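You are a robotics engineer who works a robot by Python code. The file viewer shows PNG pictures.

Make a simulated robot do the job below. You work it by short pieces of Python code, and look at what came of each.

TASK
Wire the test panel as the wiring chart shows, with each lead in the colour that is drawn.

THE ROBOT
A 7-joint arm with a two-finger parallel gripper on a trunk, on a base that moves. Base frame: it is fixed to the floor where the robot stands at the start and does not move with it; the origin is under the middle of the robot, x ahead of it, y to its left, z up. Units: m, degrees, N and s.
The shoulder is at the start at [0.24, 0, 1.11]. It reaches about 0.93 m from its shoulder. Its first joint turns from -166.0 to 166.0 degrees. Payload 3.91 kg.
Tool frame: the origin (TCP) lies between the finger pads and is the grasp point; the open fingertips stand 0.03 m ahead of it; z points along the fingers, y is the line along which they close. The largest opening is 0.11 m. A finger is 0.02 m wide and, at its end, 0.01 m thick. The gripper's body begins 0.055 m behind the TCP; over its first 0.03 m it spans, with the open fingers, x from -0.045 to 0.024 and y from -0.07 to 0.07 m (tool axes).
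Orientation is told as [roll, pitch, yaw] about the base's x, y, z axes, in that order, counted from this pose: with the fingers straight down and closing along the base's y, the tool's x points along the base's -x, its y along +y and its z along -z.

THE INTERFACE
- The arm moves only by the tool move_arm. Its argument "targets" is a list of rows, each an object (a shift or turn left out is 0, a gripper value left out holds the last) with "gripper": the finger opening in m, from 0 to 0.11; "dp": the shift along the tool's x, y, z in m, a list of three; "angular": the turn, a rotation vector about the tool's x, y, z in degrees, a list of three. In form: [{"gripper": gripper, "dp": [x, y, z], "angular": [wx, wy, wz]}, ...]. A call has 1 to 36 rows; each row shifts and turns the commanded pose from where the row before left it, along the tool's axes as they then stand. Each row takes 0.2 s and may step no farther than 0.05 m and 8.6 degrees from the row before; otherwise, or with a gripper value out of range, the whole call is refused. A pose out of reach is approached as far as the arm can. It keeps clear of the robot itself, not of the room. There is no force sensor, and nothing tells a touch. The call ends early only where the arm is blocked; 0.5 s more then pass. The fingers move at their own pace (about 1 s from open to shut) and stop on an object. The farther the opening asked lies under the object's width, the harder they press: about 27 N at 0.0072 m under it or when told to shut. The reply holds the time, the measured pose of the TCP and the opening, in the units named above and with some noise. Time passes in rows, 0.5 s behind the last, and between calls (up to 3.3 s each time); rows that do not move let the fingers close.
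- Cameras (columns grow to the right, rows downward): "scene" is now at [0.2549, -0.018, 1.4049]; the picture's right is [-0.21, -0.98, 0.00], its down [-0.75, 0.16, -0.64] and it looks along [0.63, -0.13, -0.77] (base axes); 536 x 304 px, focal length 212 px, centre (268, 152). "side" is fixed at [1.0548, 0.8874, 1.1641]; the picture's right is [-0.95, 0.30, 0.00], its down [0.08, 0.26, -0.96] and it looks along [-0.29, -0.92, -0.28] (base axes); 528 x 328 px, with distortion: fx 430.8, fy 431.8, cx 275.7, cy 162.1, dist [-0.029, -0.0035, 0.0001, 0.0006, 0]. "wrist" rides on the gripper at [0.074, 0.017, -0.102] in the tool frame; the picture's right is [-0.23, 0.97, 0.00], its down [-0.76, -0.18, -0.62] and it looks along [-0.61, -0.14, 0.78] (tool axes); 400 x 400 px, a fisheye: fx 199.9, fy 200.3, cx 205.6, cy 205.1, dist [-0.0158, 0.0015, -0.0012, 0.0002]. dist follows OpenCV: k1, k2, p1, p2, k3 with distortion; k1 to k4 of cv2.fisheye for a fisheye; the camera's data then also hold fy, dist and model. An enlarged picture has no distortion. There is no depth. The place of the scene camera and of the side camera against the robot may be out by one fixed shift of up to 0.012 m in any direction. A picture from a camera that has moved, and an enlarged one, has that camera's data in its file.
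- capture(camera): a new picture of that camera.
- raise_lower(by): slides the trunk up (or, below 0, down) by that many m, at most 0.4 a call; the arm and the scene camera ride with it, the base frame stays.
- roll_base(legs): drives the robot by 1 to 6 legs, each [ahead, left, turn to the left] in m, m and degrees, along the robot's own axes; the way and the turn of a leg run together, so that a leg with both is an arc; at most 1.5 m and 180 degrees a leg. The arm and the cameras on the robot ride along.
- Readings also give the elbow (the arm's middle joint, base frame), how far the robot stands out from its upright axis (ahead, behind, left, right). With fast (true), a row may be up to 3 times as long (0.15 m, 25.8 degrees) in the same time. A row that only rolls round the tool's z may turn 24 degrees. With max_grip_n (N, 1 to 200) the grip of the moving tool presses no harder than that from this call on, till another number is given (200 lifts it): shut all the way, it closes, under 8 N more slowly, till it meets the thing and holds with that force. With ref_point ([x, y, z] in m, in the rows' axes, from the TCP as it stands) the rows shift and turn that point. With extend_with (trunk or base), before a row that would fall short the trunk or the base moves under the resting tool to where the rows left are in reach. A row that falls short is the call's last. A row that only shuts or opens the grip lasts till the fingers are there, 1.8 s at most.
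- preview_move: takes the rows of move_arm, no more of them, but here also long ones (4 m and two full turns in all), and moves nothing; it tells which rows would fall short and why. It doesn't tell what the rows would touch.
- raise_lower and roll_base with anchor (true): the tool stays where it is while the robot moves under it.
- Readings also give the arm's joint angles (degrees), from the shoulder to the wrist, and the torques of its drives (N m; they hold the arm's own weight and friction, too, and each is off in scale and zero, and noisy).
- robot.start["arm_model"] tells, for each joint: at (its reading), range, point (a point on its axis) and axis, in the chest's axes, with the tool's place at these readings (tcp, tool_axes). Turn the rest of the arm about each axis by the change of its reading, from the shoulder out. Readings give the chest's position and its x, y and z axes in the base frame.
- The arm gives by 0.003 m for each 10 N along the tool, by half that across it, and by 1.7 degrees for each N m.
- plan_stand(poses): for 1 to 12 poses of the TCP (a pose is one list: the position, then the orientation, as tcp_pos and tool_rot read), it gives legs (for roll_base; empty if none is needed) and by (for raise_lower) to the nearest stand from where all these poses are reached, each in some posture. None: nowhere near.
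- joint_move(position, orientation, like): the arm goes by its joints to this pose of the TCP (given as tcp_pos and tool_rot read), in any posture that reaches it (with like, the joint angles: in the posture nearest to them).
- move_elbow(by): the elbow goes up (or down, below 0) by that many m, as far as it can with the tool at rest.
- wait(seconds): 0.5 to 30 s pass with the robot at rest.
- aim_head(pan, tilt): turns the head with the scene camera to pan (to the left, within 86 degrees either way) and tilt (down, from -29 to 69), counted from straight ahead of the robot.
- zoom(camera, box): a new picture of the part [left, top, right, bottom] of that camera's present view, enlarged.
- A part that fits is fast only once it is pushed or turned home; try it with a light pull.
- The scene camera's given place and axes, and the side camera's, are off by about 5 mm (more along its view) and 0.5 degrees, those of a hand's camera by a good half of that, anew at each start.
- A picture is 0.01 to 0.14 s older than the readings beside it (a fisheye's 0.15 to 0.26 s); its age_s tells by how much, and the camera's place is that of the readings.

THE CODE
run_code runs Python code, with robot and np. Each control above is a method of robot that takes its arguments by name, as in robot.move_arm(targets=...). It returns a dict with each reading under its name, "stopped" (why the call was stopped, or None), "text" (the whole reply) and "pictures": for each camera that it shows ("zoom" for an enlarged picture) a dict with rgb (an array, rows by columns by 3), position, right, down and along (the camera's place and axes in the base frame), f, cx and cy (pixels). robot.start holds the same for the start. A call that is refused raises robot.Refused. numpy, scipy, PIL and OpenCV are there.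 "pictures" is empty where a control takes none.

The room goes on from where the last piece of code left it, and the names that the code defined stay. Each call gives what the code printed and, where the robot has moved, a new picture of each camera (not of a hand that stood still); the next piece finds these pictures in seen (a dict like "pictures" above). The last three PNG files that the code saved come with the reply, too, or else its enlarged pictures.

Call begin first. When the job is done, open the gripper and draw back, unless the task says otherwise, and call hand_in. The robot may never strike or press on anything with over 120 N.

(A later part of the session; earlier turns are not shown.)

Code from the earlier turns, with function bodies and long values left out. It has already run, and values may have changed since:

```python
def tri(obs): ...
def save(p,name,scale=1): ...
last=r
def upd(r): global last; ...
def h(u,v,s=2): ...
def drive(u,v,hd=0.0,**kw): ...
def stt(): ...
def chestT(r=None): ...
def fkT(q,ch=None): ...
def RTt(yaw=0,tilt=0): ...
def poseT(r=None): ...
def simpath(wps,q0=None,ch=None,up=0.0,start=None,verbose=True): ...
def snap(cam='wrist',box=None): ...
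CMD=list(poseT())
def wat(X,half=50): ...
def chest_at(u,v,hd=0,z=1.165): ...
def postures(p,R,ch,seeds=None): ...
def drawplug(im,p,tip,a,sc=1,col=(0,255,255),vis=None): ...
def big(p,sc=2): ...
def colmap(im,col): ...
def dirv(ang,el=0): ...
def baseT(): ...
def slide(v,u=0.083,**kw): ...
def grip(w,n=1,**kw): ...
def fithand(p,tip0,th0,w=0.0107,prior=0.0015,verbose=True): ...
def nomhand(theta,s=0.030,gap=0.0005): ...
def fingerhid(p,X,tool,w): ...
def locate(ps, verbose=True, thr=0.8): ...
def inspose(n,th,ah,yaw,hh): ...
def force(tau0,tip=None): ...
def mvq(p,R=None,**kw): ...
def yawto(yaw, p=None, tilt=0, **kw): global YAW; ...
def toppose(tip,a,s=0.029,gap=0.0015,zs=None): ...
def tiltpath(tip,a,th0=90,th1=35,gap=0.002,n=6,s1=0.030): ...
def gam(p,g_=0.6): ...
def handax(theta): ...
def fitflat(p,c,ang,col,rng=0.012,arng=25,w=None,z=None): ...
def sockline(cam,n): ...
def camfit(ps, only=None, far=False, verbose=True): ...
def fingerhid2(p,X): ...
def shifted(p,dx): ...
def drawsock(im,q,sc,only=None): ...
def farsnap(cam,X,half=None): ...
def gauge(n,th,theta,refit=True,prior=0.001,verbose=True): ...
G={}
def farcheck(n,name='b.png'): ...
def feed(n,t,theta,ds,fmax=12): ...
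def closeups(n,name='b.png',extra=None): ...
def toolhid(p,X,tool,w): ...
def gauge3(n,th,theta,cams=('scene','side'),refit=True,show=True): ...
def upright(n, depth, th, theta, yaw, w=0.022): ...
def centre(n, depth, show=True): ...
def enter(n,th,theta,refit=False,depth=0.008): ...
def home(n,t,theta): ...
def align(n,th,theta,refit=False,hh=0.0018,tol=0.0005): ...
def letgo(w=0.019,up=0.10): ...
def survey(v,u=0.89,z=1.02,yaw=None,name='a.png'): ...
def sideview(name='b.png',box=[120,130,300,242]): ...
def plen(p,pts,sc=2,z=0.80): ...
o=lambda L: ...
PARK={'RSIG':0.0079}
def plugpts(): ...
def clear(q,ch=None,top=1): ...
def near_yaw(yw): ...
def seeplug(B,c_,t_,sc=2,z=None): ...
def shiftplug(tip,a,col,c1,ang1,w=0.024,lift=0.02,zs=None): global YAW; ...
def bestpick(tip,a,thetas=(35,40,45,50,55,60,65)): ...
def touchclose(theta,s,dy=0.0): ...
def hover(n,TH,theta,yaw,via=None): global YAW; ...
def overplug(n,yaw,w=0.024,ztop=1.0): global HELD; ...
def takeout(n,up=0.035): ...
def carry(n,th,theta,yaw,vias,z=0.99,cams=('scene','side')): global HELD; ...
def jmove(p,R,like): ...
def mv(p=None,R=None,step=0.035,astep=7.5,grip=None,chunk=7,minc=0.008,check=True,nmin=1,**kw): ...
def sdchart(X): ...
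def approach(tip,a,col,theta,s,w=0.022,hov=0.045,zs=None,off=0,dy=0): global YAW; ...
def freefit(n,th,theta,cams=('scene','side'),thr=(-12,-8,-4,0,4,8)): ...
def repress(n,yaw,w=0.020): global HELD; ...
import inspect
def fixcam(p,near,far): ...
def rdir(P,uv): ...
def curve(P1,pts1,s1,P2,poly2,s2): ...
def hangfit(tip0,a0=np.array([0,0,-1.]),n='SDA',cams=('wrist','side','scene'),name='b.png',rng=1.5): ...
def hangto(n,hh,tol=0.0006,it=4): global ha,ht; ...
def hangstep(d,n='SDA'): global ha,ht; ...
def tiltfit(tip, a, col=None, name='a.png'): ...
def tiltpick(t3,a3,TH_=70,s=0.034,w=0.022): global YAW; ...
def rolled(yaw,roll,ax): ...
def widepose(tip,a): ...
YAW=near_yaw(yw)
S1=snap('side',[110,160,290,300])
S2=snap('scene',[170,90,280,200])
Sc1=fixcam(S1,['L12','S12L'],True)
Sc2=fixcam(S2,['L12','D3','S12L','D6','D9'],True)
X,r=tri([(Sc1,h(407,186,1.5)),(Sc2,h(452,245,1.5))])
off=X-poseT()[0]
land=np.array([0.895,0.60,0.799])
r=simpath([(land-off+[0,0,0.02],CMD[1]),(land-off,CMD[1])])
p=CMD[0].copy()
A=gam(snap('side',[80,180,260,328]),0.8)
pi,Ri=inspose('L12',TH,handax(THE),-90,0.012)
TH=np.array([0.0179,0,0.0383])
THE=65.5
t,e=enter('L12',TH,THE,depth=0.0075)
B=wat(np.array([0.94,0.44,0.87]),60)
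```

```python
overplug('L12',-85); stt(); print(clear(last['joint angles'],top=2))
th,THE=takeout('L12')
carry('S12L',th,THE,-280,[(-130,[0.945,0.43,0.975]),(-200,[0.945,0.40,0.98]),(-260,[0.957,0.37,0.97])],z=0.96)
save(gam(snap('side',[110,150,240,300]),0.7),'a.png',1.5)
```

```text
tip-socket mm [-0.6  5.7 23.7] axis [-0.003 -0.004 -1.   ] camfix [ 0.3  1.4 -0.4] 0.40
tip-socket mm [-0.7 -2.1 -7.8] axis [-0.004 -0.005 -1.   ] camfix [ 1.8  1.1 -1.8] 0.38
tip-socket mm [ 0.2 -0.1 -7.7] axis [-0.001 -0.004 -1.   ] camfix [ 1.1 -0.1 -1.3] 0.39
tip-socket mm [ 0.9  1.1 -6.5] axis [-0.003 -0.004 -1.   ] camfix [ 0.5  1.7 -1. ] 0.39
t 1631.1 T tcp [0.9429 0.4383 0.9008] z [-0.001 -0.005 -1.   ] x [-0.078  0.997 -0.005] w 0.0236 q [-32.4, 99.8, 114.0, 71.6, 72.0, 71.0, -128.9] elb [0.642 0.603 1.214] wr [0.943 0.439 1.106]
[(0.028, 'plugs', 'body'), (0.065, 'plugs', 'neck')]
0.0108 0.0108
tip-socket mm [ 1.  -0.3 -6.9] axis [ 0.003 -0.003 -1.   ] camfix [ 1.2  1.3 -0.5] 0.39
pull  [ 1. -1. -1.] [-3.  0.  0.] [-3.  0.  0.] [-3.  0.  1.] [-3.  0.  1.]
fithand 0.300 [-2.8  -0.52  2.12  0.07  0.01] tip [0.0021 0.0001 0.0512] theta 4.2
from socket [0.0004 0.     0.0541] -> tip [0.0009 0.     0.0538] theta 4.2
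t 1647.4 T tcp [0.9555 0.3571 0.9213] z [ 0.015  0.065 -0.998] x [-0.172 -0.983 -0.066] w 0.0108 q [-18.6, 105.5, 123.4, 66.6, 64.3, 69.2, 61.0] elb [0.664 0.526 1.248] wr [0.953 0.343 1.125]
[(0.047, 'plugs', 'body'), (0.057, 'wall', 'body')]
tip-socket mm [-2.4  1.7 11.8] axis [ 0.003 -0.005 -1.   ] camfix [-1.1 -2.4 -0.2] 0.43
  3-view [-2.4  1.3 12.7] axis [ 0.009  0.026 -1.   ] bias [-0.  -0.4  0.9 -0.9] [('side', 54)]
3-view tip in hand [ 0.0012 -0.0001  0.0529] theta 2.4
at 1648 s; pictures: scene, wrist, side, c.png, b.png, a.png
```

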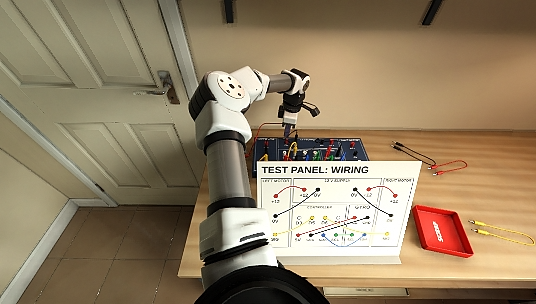

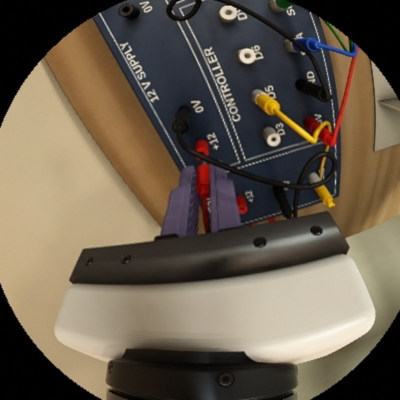

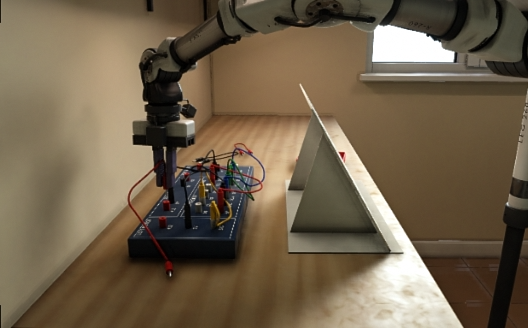

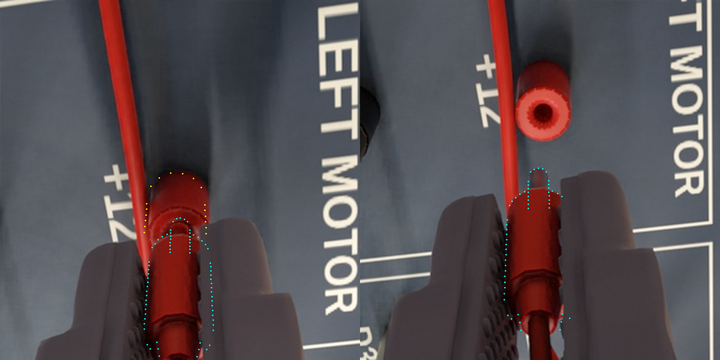

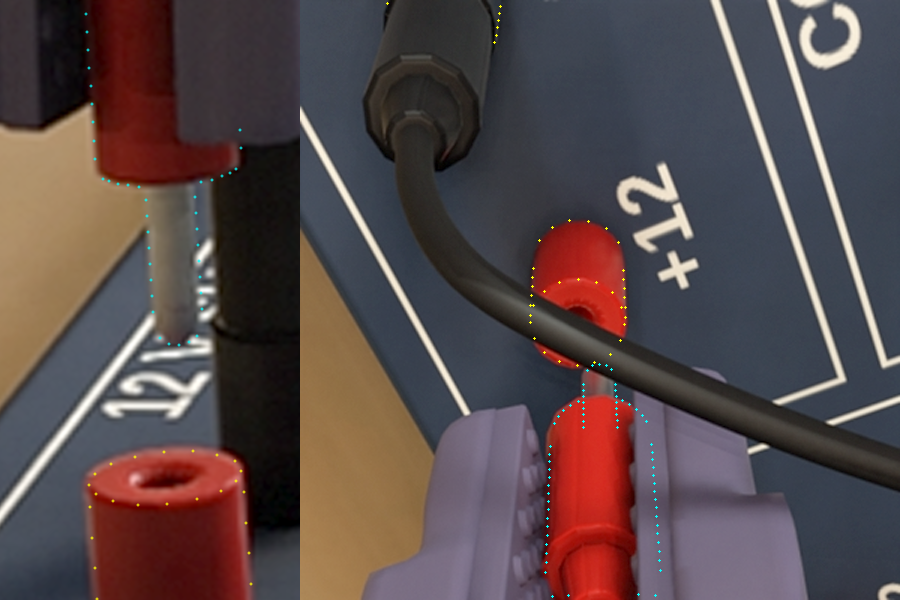

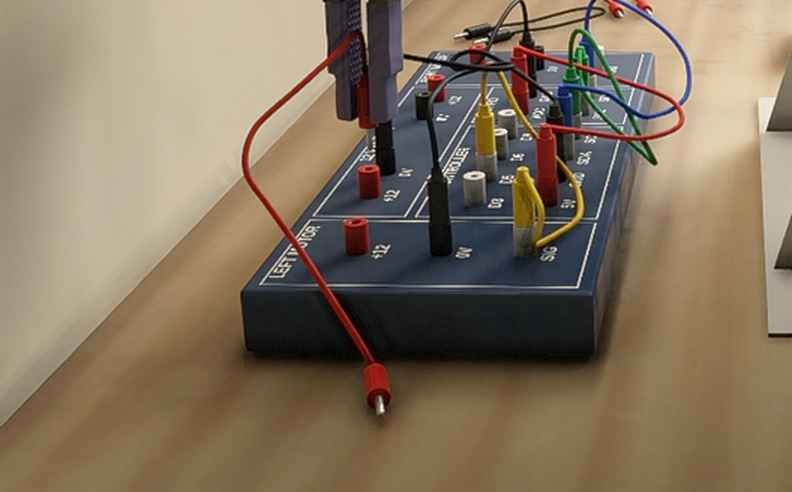

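```python
th=np.array([0.0011,0,0.0532]); THE=3.2
t,e=enter('S12L',th,THE); e=home('S12L',t,THE)
letgo(0.023,0.11); upd(robot.wait(seconds=0.5))
yawto(-200,[0.91,0.45,1.03]); yawto(-85,[0.91,0.53,0.99]); mv([0.91,0.535,0.93]); upd(robot.wait(seconds=0.5))
save(gam(snap('side',[110,150,240,300]),0.7),'c.png',1.5)
B=wat(np.array([0.915,0.555,0.804]),50); tip,a=fitflat(B,np.array([0.915,0.555,0.804]),105,'r',w=last['width'],rng=0.02,arng=40); save(gam(drawplug(big(B,1.5),B,tip,a,1.5),0.8),'b.png'); bestpick(tip,a,(55,60,65,70))
```

```text
tip-socket mm [-2.4  1.4 12.4] axis [ 0.006  0.013 -1.   ] camfix [-1.1 -2.4 -0.2] 0.43
tip-socket mm [0.8 0.5 2.5] axis [ 0.005  0.02  -1.   ] camfix [-0.6 -0.8 -0.2] 0.43
tip-socket mm [-1.1  0.5  1.8] axis [ 0.006  0.019 -1.   ] camfix [-0.1 -1.2 -0.7] 0.43
tip-socket mm [0.6 0.3 0.5] axis [ 0.005  0.019 -1.   ] camfix [-0.3 -1.7 -1.6] 0.44
tip-socket mm [0.1 0.  1.7] axis [ 0.006  0.02  -1.   ] camfix [ 0.2  0.  -0.7] 0.42
enter  1:[-0.  0.  1.] 3:[-0.  1.  1.] 5:[-0. -1.  2.]
tip-socket mm [-0.1  0.5 -4.1] axis [ 0.006  0.019 -1.   ] camfix [ 0.5 -0.1 -1.5] 0.44
tip-socket mm [ 0.   0.5 -7. ] axis [ 0.003  0.019 -1.   ] camfix [-0.1 -0.5 -0.2] 0.44
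home  11:3 13:6 15:8 17:10 19:10 21:8 23:11 25:15
tip-socket mm [  0.1   0.7 -16.2] axis [ 0.009  0.019 -1.   ] camfix [-0.2 -1.5 -1.2] 0.44
tip-socket mm [  0.    0.7 -16.2] axis [ 0.01   0.018 -1.   ] camfix [-0.1 -1.4 -1.2] 0.45
light pull -0.4 N, moved 0.0 mm
tip-socket mm [  0.1   0.5 -16.2] axis [ 0.01   0.021 -1.   ] camfix [ 0.5  0.4 -0.4] 0.45
0.0224
fitflat edge 0.34 tip [0.8948 0.5547 0.804 ] ang 103.7
55 -76 (-0.017, 'plugs', 'neck') err 0.000 lim 0 [ -14.  103.  147.   68.   72.   75. -145.]
60 -76 (-0.013, 'plugs', 'neck') err 0.000 lim 0 [ -16.  105.  147.   70.   69.   70. -144.]
65 -76 (-0.006, 'plugs', 'neck') err 0.000 lim 0 [ -19.  106.  147.   72.   66.   66. -142.]
70 -76 (0.0, 'plugs', 'body') err 0.000 lim 0 [ -21.  108.  147.   74.   63.   61. -140.]
at 1682 s; pictures: scene, wrist, side, a.png, c.png, b.png
```

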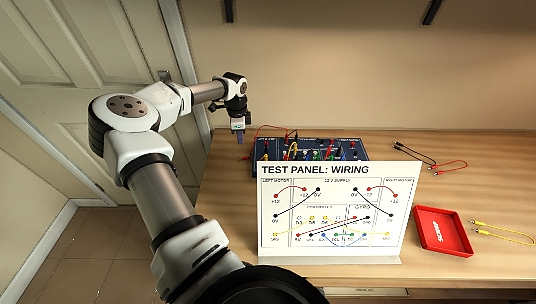

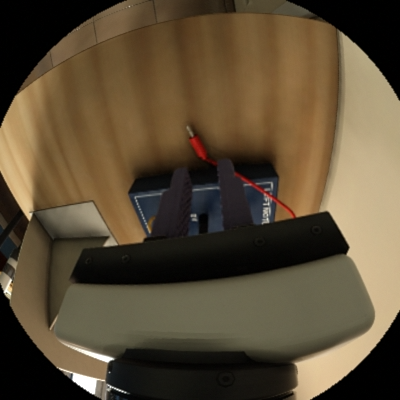

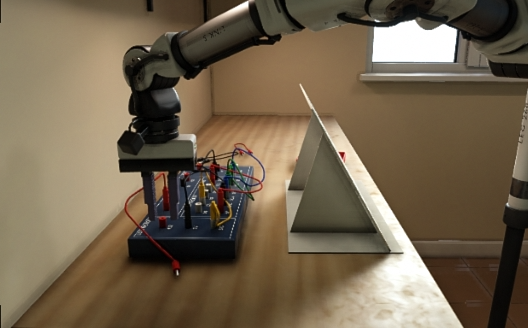

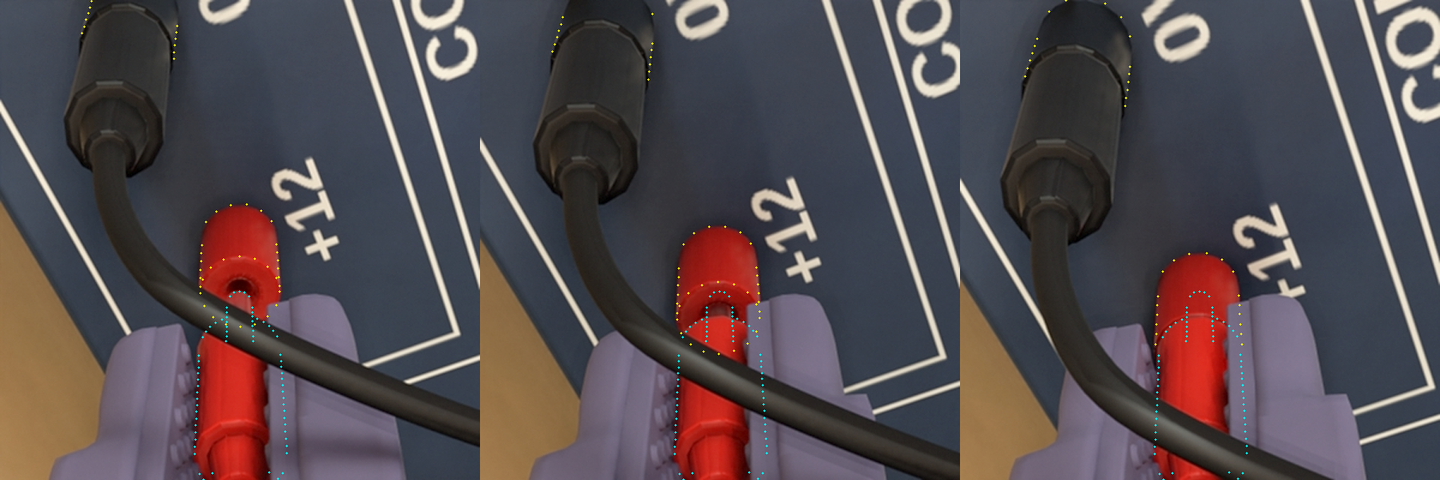

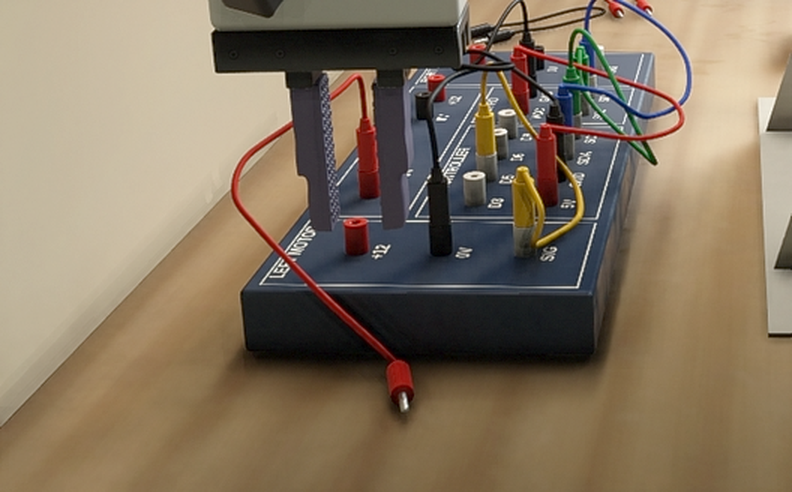

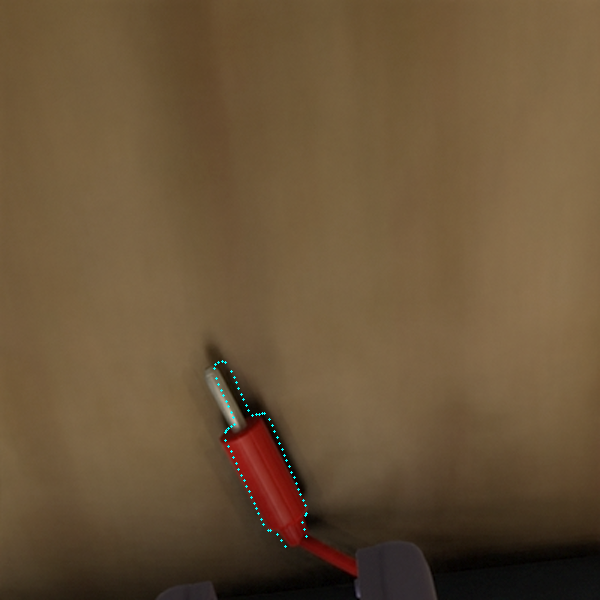

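```python
tip,a=shiftplug(tip,dirv(107),'r',[0.93,0.566],100,w=0.022,lift=0.006); sideview('c.png',[100,150,250,310]); bestpick(tip,a,(55,60,65,70))
```

```text
pose err mm [1.6 7.8 3.2] deg [-0.25  0.13 -0.2 ]
fitflat edge 0.46 tip [0.8904 0.5544 0.804 ] ang 108.3
w 0.0109
fitflat edge 0.44 tip [0.9236 0.5932 0.804 ] ang 99.2
55 -81 (0.011, 'panel', 'body') err 0.000 lim 0 [ -16.  101.  147.   63.   75.   73. -137.]
60 -81 (0.017, 'panel', 'body') err 0.000 lim 0 [ -18.  103.  147.   64.   71.   69. -135.]
65 -81 (0.023, 'panel', 'body') err 0.000 lim 0 [ -20.  104.  147.   66.   68.   65. -133.]
70 -81 (0.029, 'panel', 'body') err 0.000 lim 0 [ -22.  105.  147.   67.   64.   61. -130.]
at 1692 s; pictures: scene, wrist, side, a.png, c.png
```

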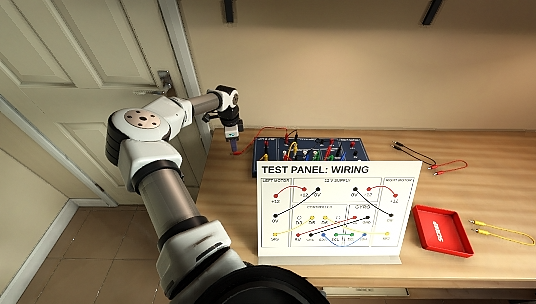

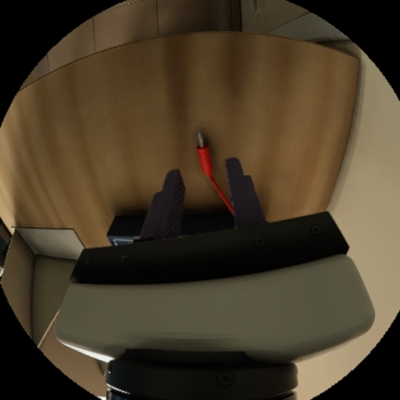

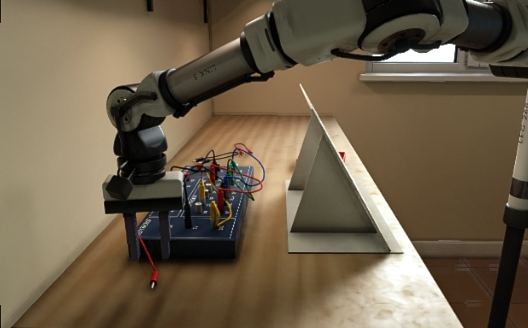

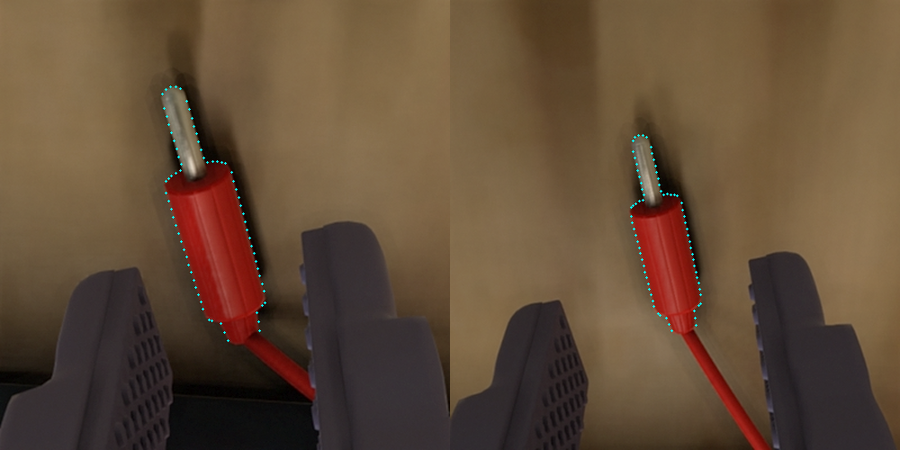

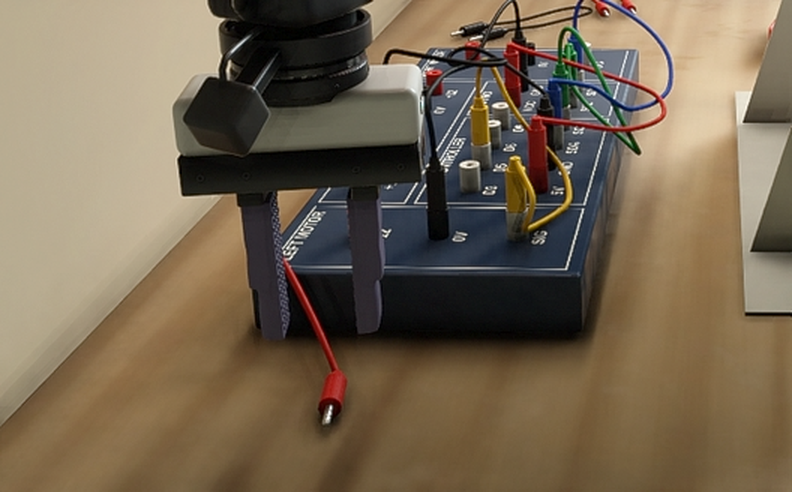

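```python
THE=62; S_=0.037
tip,a,ok=approach(tip,a,'r',THE,S_,0.022); assert ok
TH=touchclose(THE,S_,G['dy'])
mv([0.925,0.54,0.95],RTt(YAW,-10),step=0.025)
hover('L12',TH,THE,-90,via=[0.94,0.51,0.97])
e,t,a,im=gauge3('L12',TH,THE,refit=False)
print('3-view tip in hand',G['Rt'].T@(G['tipw']-G['Pt']),'theta %.1f'%np.degrees(np.arcsin((G['Rt'].T@G['axw'])[0])))
save(gam(snap('scene',[220,100,340,180]),0.8),'a.png',1.5)
```

```text
pose err mm [-2.   5.7 -0.3] deg [-0.31  0.04 -0.21]
fitflat edge 0.41 tip [0.9239 0.5943 0.804 ] ang 99.4
fitflat edge 0.44 tip [0.9237 0.5937 0.804 ] ang 99.0
force [-3.7 -0.4  4.2] (array([-2.3,  4.3,  0.2]), array([-0.03,  0.17,  0.3 ]))
fitflat edge 0.42 tip [0.922  0.5937 0.804 ] ang 99.3
grasp point off mm [-4.6  0.3 -0.5] deg 0.3
touch  1.0 1.3 1.9 w 0.0109 0.0109
fithand 0.369 [-4.15 -0.09 -0.34  0.01  0.01] tip [0.0214 0.     0.0409] theta 61.3
pose err mm [-3.3  5.7  0.8] deg [-0.2  -0.03 -0.09]
fithand 0.337 [-3.89 -0.47  0.52  0.04 -0.01] tip [0.0218 0.     0.0406] theta 63.0
w 0.0109
TH [0.0217 0.     0.0406] slide mm -4.0
t 1708.7 T tcp [0.9425 0.4692 0.905 ] z [ 0.002 -0.883 -0.469] x [ 0.001  0.469 -0.883] w 0.0109 q [-46.4, 74.2, 90.2, 53.5, 39.6, 78.2, -85.4] elb [0.586 0.668 1.07 ] wr [0.941 0.651 1.003]
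[(0.067, 'table', 'cam'), (0.068, 'plugs', 'body')]
tip-socket mm [-2.4  5.7 10.3] axis [ 0.002  0.002 -1.   ] camfix [ 0.1  1.3 -2.8] 0.46
  3-view [-2.4  4.  10.1] axis [ 0.002 -0.027 -1.   ] bias [-0.  -1.8 -0.2 -0.8] [('scene', 34), ('side', 13)]
3-view tip in hand [ 0.021  -0.      0.0423] theta 60.3
at 1709 s; pictures: scene, wrist, side, c.png, b.png, a.png
```

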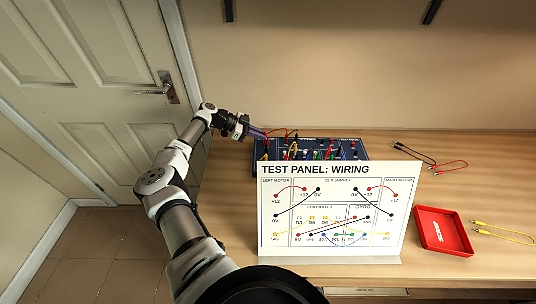

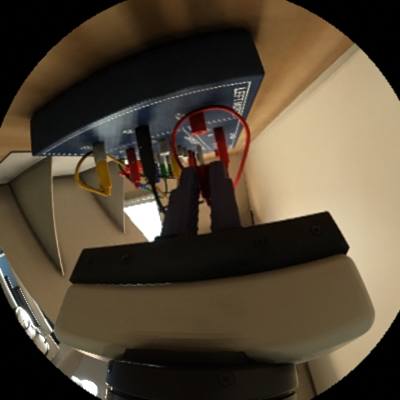

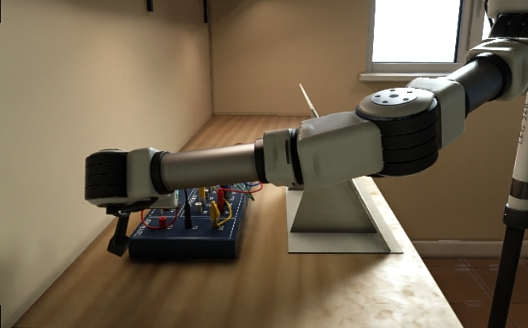

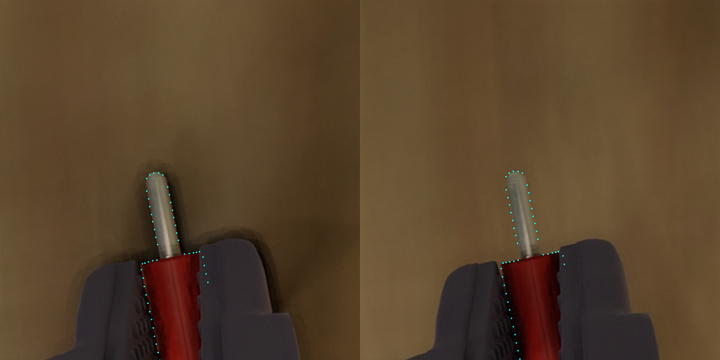

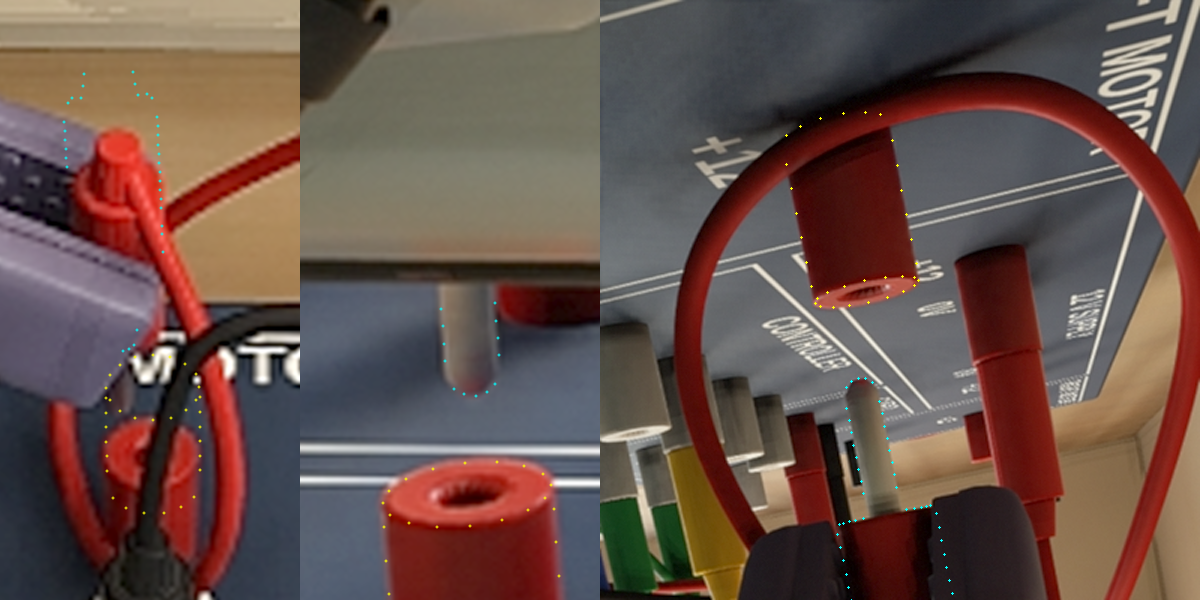

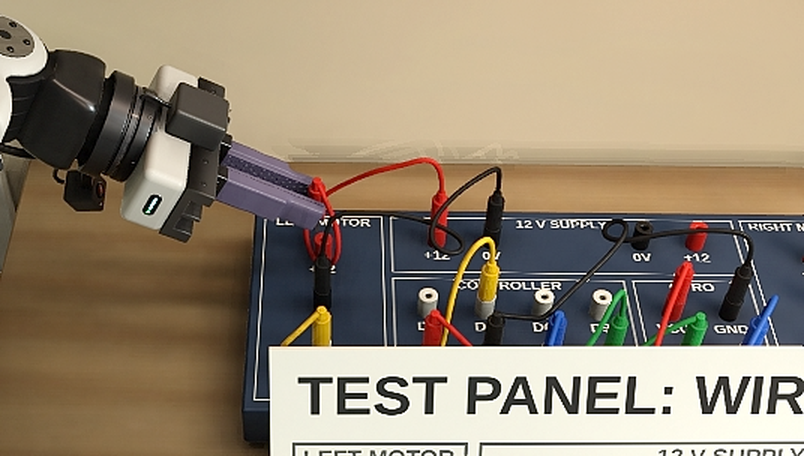

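```python
TH=np.array([0.0212,0,0.0418]); THE=62
t,e=enter('L12',TH,THE); e=home('L12',t,THE)
print(grip(0.024)); p,R=CMD; mv(p-R[:,2]*0.045+[0,0,0.004],step=0.012,minc=0.004); mv(CMD[0]+[0,0,0.09],step=0.025,minc=0.004); upd(robot.wait(seconds=0.5))
yawto(-110,[0.91,0.44,1.03]); upd(robot.wait(seconds=0.5))
B=wat(np.array([0.94,0.42,0.87]),55); save(gam(big(B,2),0.7),'b.png'); save(gam(snap('side',[120,155,230,245]),0.7),'c.png',1.5)
```

```text
tip-socket mm [-2.4  4.6 10.3] axis [ 0.002  0.002 -1.   ] camfix [ 0.1  1.4 -2.8] 0.47
tip-socket mm [ 0.7 -0.2  1.9] axis [ 0.002  0.    -1.   ] camfix [ 0.1  0.8 -3.1] 0.45
tip-socket mm [ 0.2 -0.2  0.9] axis [ 0.002  0.001 -1.   ] camfix [ 0.5  0.7 -2.6] 0.44
enter  1:[-0.  0.  0.] 3:[-0.  1.  1.] 5:[-1.  3.  3.]
tip-socket mm [-0.   0.1 -4.6] axis [ 0.002 -0.    -1.   ] camfix [ 1.9  1.6 -2.1] 0.42
tip-socket mm [ 0.   0.2 -7.4] axis [-0.002 -0.003 -1.   ] camfix [ 0.2  1.1 -1.8] 0.43
home  10:4 12:6 14:7 16:8 18:8 20:8 22:10 24:12 26:15
tip-socket mm [  0.2  -0.1 -16.2] axis [ 0.005 -0.024 -1.   ] camfix [-0.1  1.4 -1.5] 0.41
tip-socket mm [  0.1  -0.1 -16.1] axis [-0.002 -0.002 -1.   ] camfix [ 0.8  1.1 -1.1] 0.44
light pull -0.5 N, moved 0.2 mm
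tip-socket mm [  0.1   0.4 -16.1] axis [-0.002 -0.006 -1.   ] camfix [-0.   1.6 -1.5] 0.43
0.0236
pose err mm [-2.6  6.1  0.3] deg [-0.16 -0.15  0.  ]
at 1732 s; pictures: scene, wrist, side, a.png, b.png, c.png
```

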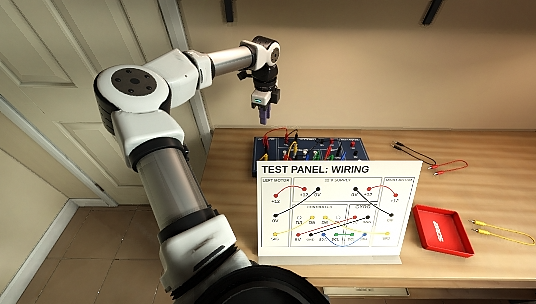

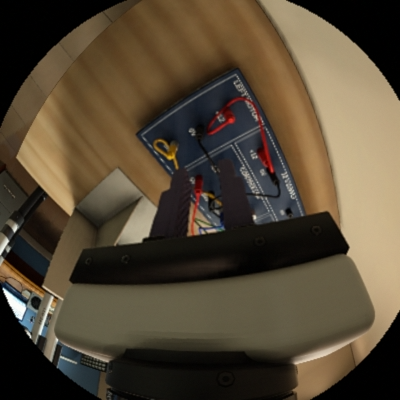

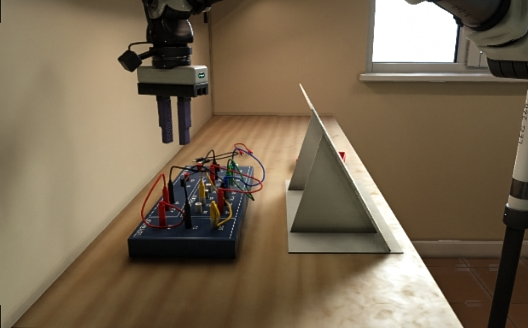

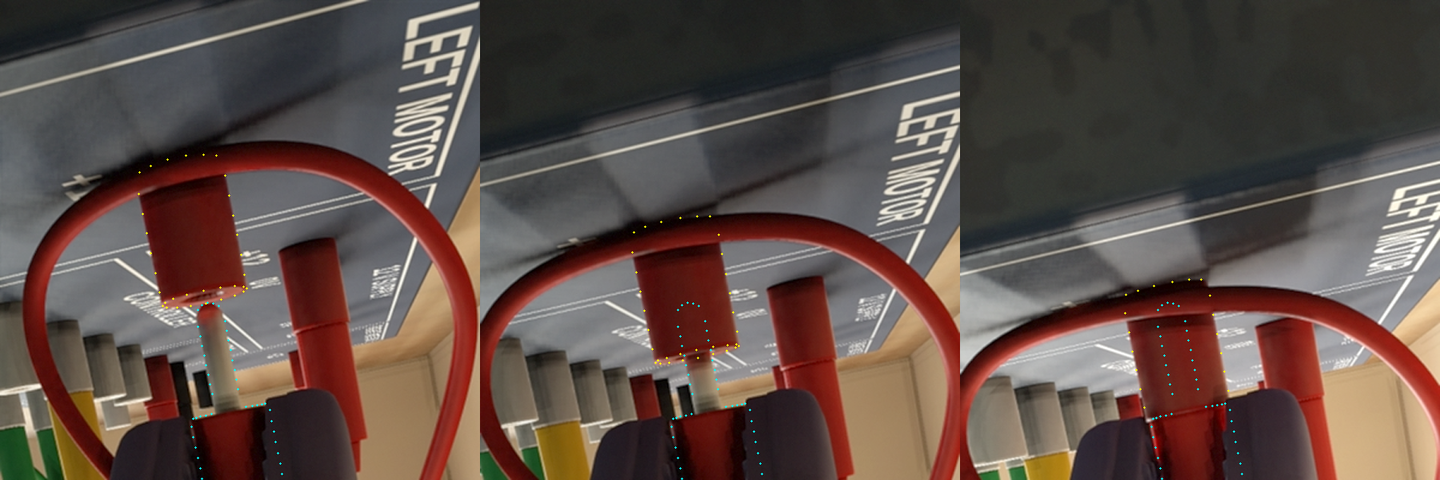

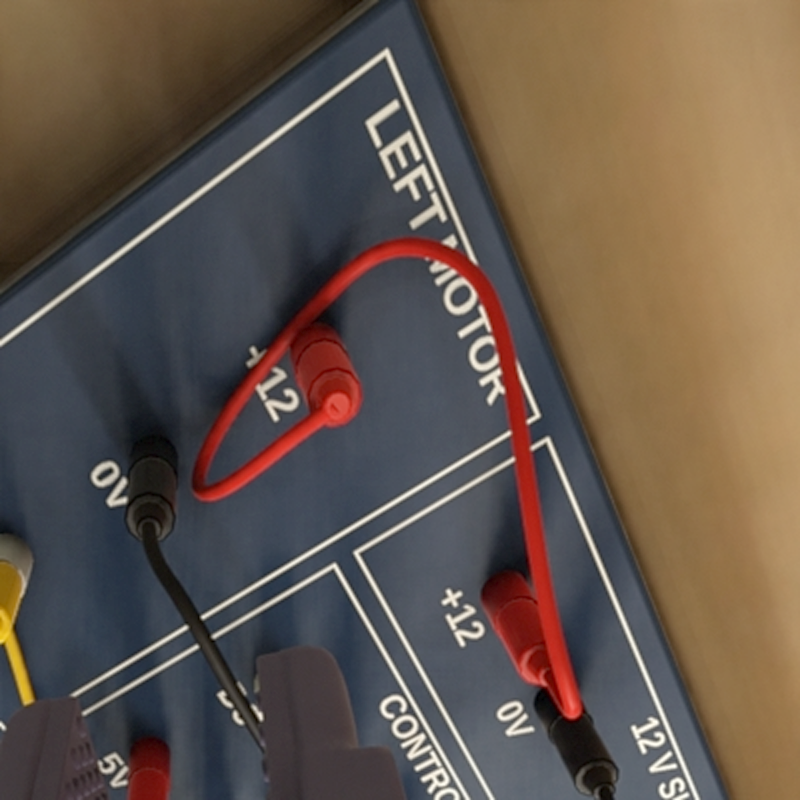

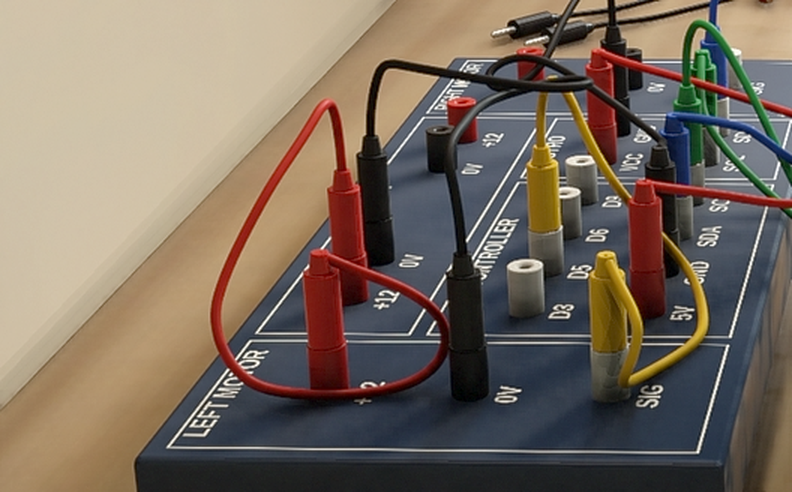

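```python
repress('L12',-165,w=0.022); upd(robot.wait(seconds=0.5))
save(gam(snap('side',[150,190,230,235]),0.65),'b.png',2); save(gam(snap('side',[160,165,240,215]),0.65),'c.png',2)
```

```text
tip-socket mm [ 0.7  3.5 12.8] axis [-0.002 -0.003 -1.   ] camfix [ 1.2 -0.5 -1.3] 0.43
tip-socket mm [ -0.3  -0.  -17. ] axis [-0.003 -0.003 -1.   ] camfix [ 0.3 -0.3 -0.5] 0.37
tip-socket mm [ -0.3   0.1 -15.2] axis [-0.002 -0.003 -1.   ] camfix [-0.5 -1.   0.3] 0.38
tip-socket mm [ -0.4   1.  -16.3] axis [-0.002 -0.002 -1.   ] camfix [ 0.3 -0.6 -1.5] 0.39
0.0103 0.0103
tip-socket mm [  0.6  -0.  -16.1] axis [-0.002 -0.001 -1.   ] camfix [-0.1 -1.1 -1. ] 0.41
tip-socket mm [  0.6  -0.  -16.4] axis [ 0.002 -0.003 -1.   ] camfix [ 1.3 -0.5 -1.6] 0.41
press  2 6 10 12 13 17 moved -0.3 mm
0.0195
at 1749 s; pictures: scene, wrist, side, a.png, b.png, c.png
```

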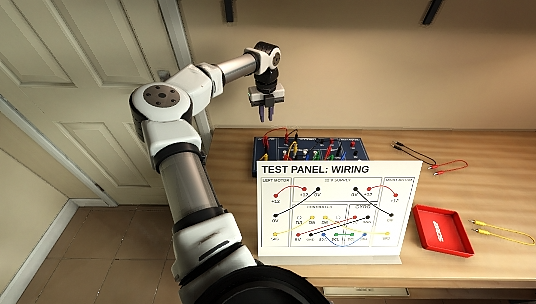

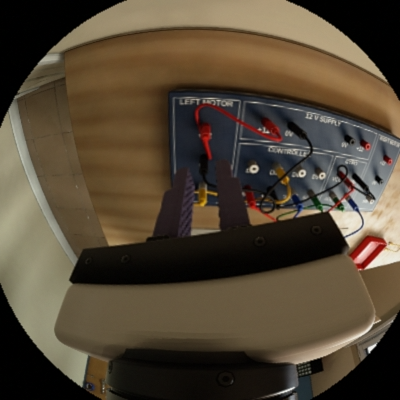

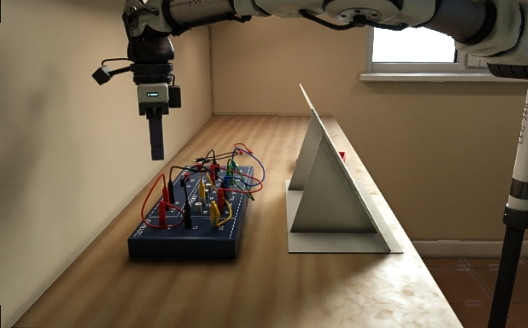

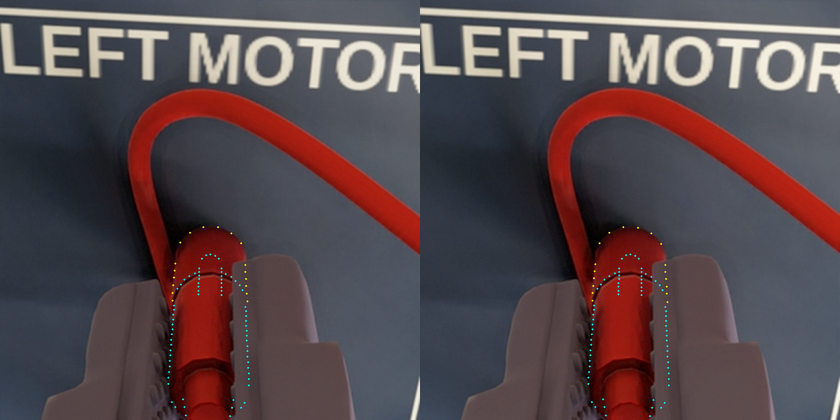

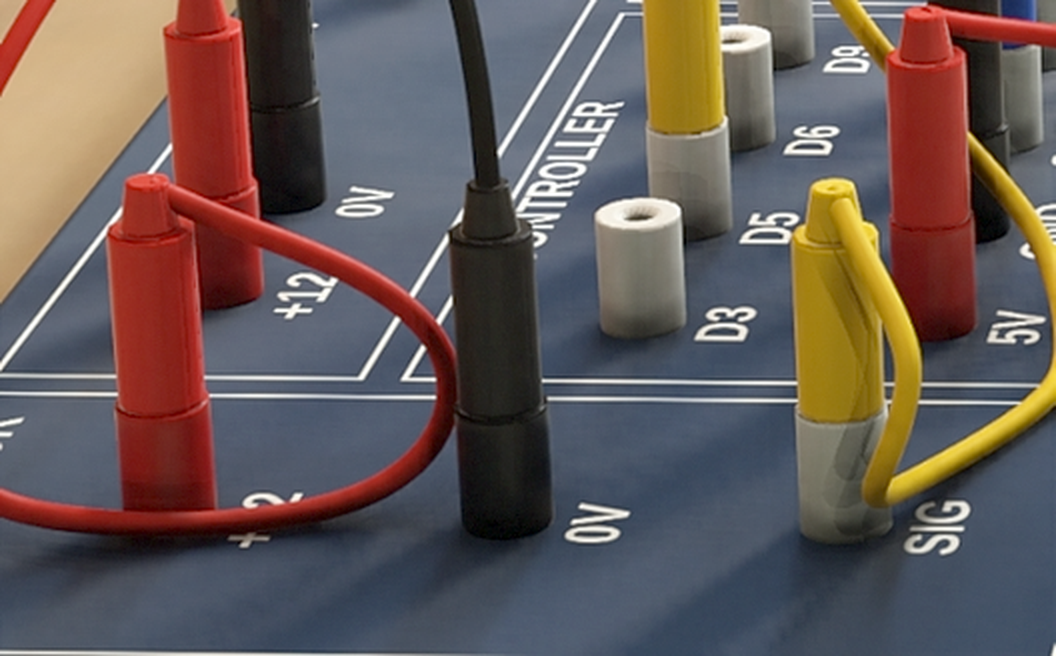

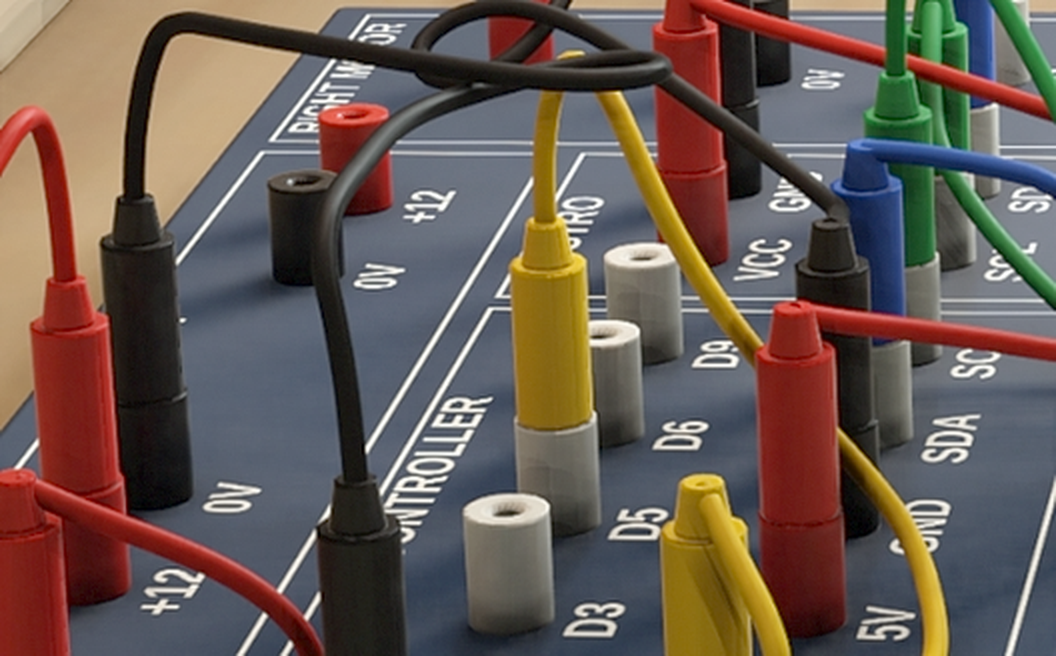

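```python
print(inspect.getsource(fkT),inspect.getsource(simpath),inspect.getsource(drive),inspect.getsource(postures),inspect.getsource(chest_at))
qR=[-70,90,-95,25,-85,60,20]
pts,axs,Rf=fkT(qR); print(pts[7],Rf, clear(qR,top=2)); print(baseT(),chestT())
```

```text
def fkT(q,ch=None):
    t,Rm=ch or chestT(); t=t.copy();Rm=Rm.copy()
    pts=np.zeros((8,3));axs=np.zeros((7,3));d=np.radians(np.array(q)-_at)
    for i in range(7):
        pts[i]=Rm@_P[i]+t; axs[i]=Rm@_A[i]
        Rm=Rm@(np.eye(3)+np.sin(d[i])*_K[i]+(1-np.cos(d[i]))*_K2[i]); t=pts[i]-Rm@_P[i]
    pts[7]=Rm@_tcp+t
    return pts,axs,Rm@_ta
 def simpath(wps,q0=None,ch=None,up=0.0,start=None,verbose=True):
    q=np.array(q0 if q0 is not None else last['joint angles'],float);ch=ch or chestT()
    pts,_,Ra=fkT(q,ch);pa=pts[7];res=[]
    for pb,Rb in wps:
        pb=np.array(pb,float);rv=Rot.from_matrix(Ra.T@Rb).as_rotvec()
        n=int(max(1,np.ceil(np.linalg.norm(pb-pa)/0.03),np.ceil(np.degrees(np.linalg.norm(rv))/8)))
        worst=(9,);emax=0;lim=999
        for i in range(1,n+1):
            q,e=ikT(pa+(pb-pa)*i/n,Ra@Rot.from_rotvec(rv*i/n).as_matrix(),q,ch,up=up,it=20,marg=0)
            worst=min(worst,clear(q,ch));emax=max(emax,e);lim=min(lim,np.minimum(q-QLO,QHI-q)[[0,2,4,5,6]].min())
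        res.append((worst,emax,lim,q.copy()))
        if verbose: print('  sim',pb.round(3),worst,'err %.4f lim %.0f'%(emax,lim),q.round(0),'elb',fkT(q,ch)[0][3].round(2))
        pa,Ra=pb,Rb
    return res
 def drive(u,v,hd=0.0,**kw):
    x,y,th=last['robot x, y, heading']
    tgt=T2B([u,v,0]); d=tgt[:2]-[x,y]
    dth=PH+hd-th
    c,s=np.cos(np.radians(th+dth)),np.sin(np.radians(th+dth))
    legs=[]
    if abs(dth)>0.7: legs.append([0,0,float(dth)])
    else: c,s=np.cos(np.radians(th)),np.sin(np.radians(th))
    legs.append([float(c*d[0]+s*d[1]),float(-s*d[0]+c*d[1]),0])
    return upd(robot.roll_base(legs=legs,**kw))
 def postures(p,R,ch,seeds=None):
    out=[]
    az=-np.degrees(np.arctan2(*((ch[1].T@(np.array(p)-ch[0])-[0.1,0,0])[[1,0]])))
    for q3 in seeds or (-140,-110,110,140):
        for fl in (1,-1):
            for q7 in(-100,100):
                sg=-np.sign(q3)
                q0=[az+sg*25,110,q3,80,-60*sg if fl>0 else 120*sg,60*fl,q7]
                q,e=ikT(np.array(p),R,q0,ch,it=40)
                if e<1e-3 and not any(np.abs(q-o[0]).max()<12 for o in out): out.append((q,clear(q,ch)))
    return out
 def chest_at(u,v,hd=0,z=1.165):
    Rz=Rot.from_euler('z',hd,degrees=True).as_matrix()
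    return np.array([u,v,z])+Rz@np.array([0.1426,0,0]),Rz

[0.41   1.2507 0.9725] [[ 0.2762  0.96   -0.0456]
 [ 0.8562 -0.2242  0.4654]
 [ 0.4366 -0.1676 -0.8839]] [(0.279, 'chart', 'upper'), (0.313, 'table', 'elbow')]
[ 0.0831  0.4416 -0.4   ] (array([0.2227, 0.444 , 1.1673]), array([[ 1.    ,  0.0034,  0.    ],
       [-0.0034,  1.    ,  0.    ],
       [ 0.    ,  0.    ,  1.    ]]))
at 1749 s; pictures: none, as the robot has not moved
```

```python
pS,RS=pts[7].copy(),Rf.copy()
wps=[(np.array([0.82,0.62,1.05]),RTt(-130,0)),(np.array([0.56,0.80,1.05]),RTt(-110,-10)),(np.array([0.43,1.08,1.0]),RTt(-107,-22)),(pS,RS)]
r=simpath(wps)
assert all(x[0][0]>0.03 and x[1]<0.002 and x[2]>3 for x in r)
for p_,R_ in wps: mv(p_,R_,step=0.04)
stt()
```

```text
sim [0.82 0.62 1.05] (0.053, 'wall', 'cam') err 0.0000 lim 33 [-68. 113.  98.  96.  68.  80. -75.] elb [0.48 0.74 1.3 ]
  sim [0.56 0.8  1.05] (0.075, 'shelf', 'wrist') err 0.0000 lim 36 [-120.  119.   92.  124.   76.   70.  -73.] elb [0.2  0.73 1.34]
  sim [0.43 1.08 1.  ] (0.289, 'shelf', 'wrist') err 0.0000 lim 38 [-124.  105.  103.   87.   87.   60.  -38.] elb [0.16 0.75 1.25]
  sim [0.41  1.251 0.972] (0.302, 'chart', 'upper') err 0.0001 lim 40 [-95.  92. 106.  25.  88.  61.  -8.] elb [0.33 0.81 1.17]
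pose err mm [-0.8  6.5  2.7] deg [-0.01  0.14 -0.  ]
pose err mm [ 4.6  7.7 -2.2] deg [-0.22 -0.02 -0.12]
t 1758.6 T tcp [0.4113 1.2534 0.9719] z [-0.038  0.459 -0.888] x [0.277 0.858 0.432] w 0.0195 q [-87.8, 85.5, 57.9, 12.7, 131.2, 66.2, 0.7] elb [0.37  0.802 1.155] wr [0.42  1.159 1.152]
at 1759 s; pictures: scene, wrist, side
```

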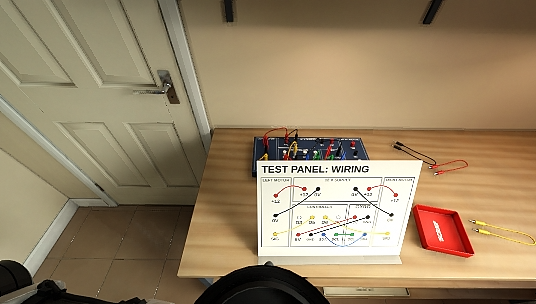

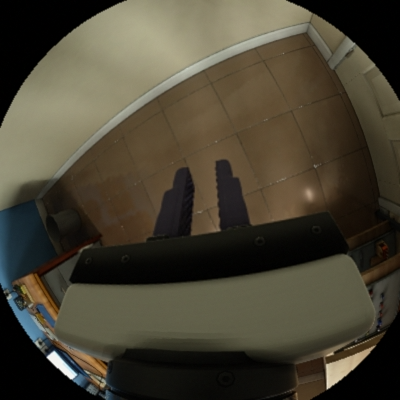

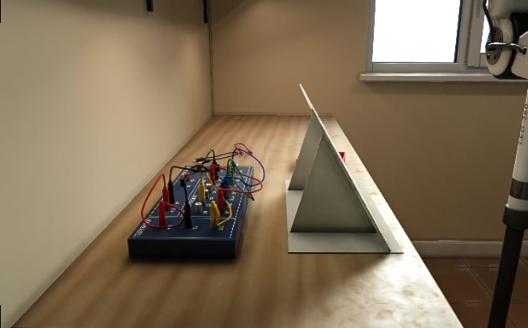

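```python
ok=jmove(pS,RS,qR)
if ok:
    wps=[(np.array([0.43,1.15,1.0]),RTt(-107,-22)),(np.array([0.50,0.95,1.08]),RTt(-107,-10)),(np.array([0.58,0.70,1.17]),RTt(-130,0)),(np.array([0.62,0.45,1.19]),RTt(-160,0))]
    r=simpath(wps); print(YAW)
```

```text
t 1765.2 T tcp [0.41   1.2495 0.9709] z [-0.047  0.464 -0.884] x [0.277 0.857 0.435] w 0.0195 q [-71.1, 90.6, -98.5, 22.7, -80.6, 59.6, 18.3] elb [0.403 0.795 1.164] wr [0.421 1.155 1.153]
(array([-0. , -1.2, -1.6]), array([-0.07,  0.08,  0.  ]))
  sim [0.43 1.15 1.  ] (0.251, 'chart', 'upper') err 0.0001 lim 41 [ -51.  103. -106.   67.  -88.   65.   46.] elb [0.52 0.74 1.24]
  sim [0.5  0.95 1.08] (0.158, 'shelf', 'elbow') err 0.0000 lim 40 [-19. 115. -94. 100. -73.  75.  45.] elb [0.62 0.58 1.32]
  sim [0.58 0.7  1.17] (0.14, 'shelf', 'elbow') err 0.0000 lim 27 [ 26. 122. -71. 120. -54.  88.  49.] elb [0.61 0.34 1.37]
  sim [0.62 0.45 1.19] (0.138, 'shelf', 'cam') err 0.0000 lim 15 [ 71. 110. -57. 129. -53. 100.  47.] elb [0.46 0.14 1.31]
-165.0
at 1765 s; pictures: scene, wrist, side
```

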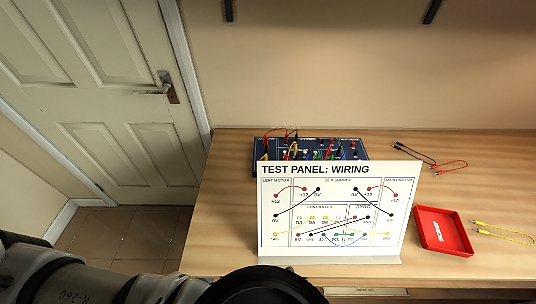

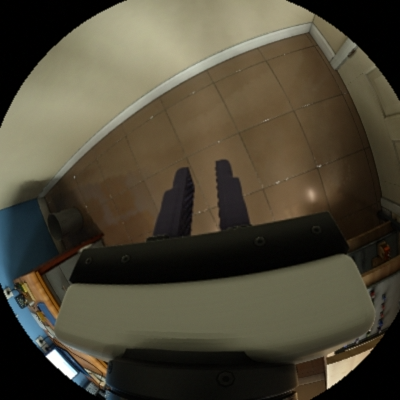

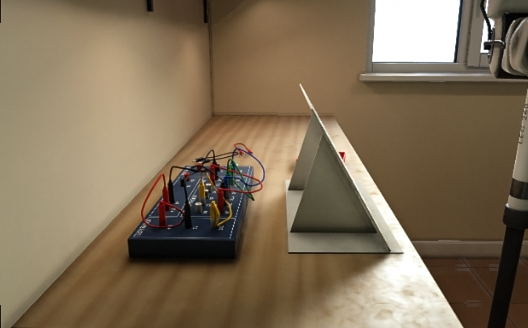

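```python
try: mv(CMD[0]+[0.003,-0.025,0.005],step=0.01)
except RuntimeError as ex: print(str(ex)[:200])
for p_,R_ in wps[:3]: mv(p_,R_,step=0.04)
mv([0.68,0.44,1.19],RTt(-140,0)); YAW=-140; stt(); print(clear(last['joint angles'],top=3))
slide(-0.02); stt()
save(snap('scene'),'a.png',2)
```

```text
t 1773.5 T tcp [0.6803 0.4402 1.194 ] z [-0.005 -0.002 -1.   ] x [ 0.765  0.644 -0.005] w 0.0195 q [65.1, 108.5, -62.3, 118.7, -59.5, 103.8, 21.5] elb [0.489 0.153 1.293] wr [0.681 0.44  1.397]
[(0.095, 'shelf', 'cam'), (0.179, 'chart', 'body'), (0.286, 'br1', 'cam')]
base [ 0.083  -0.0199 -0.2   ]
t 1777.7 T tcp [ 0.682  -0.0238  1.1932] z [-0.004 -0.003 -1.   ] x [ 0.765  0.644 -0.005] w 0.0195 q [65.1, 108.5, -62.3, 118.7, -59.6, 103.8, 21.5] elb [ 0.49  -0.314  1.293] wr [ 0.682 -0.023  1.398]
at 1778 s; pictures: scene, wrist, side, a.png
```

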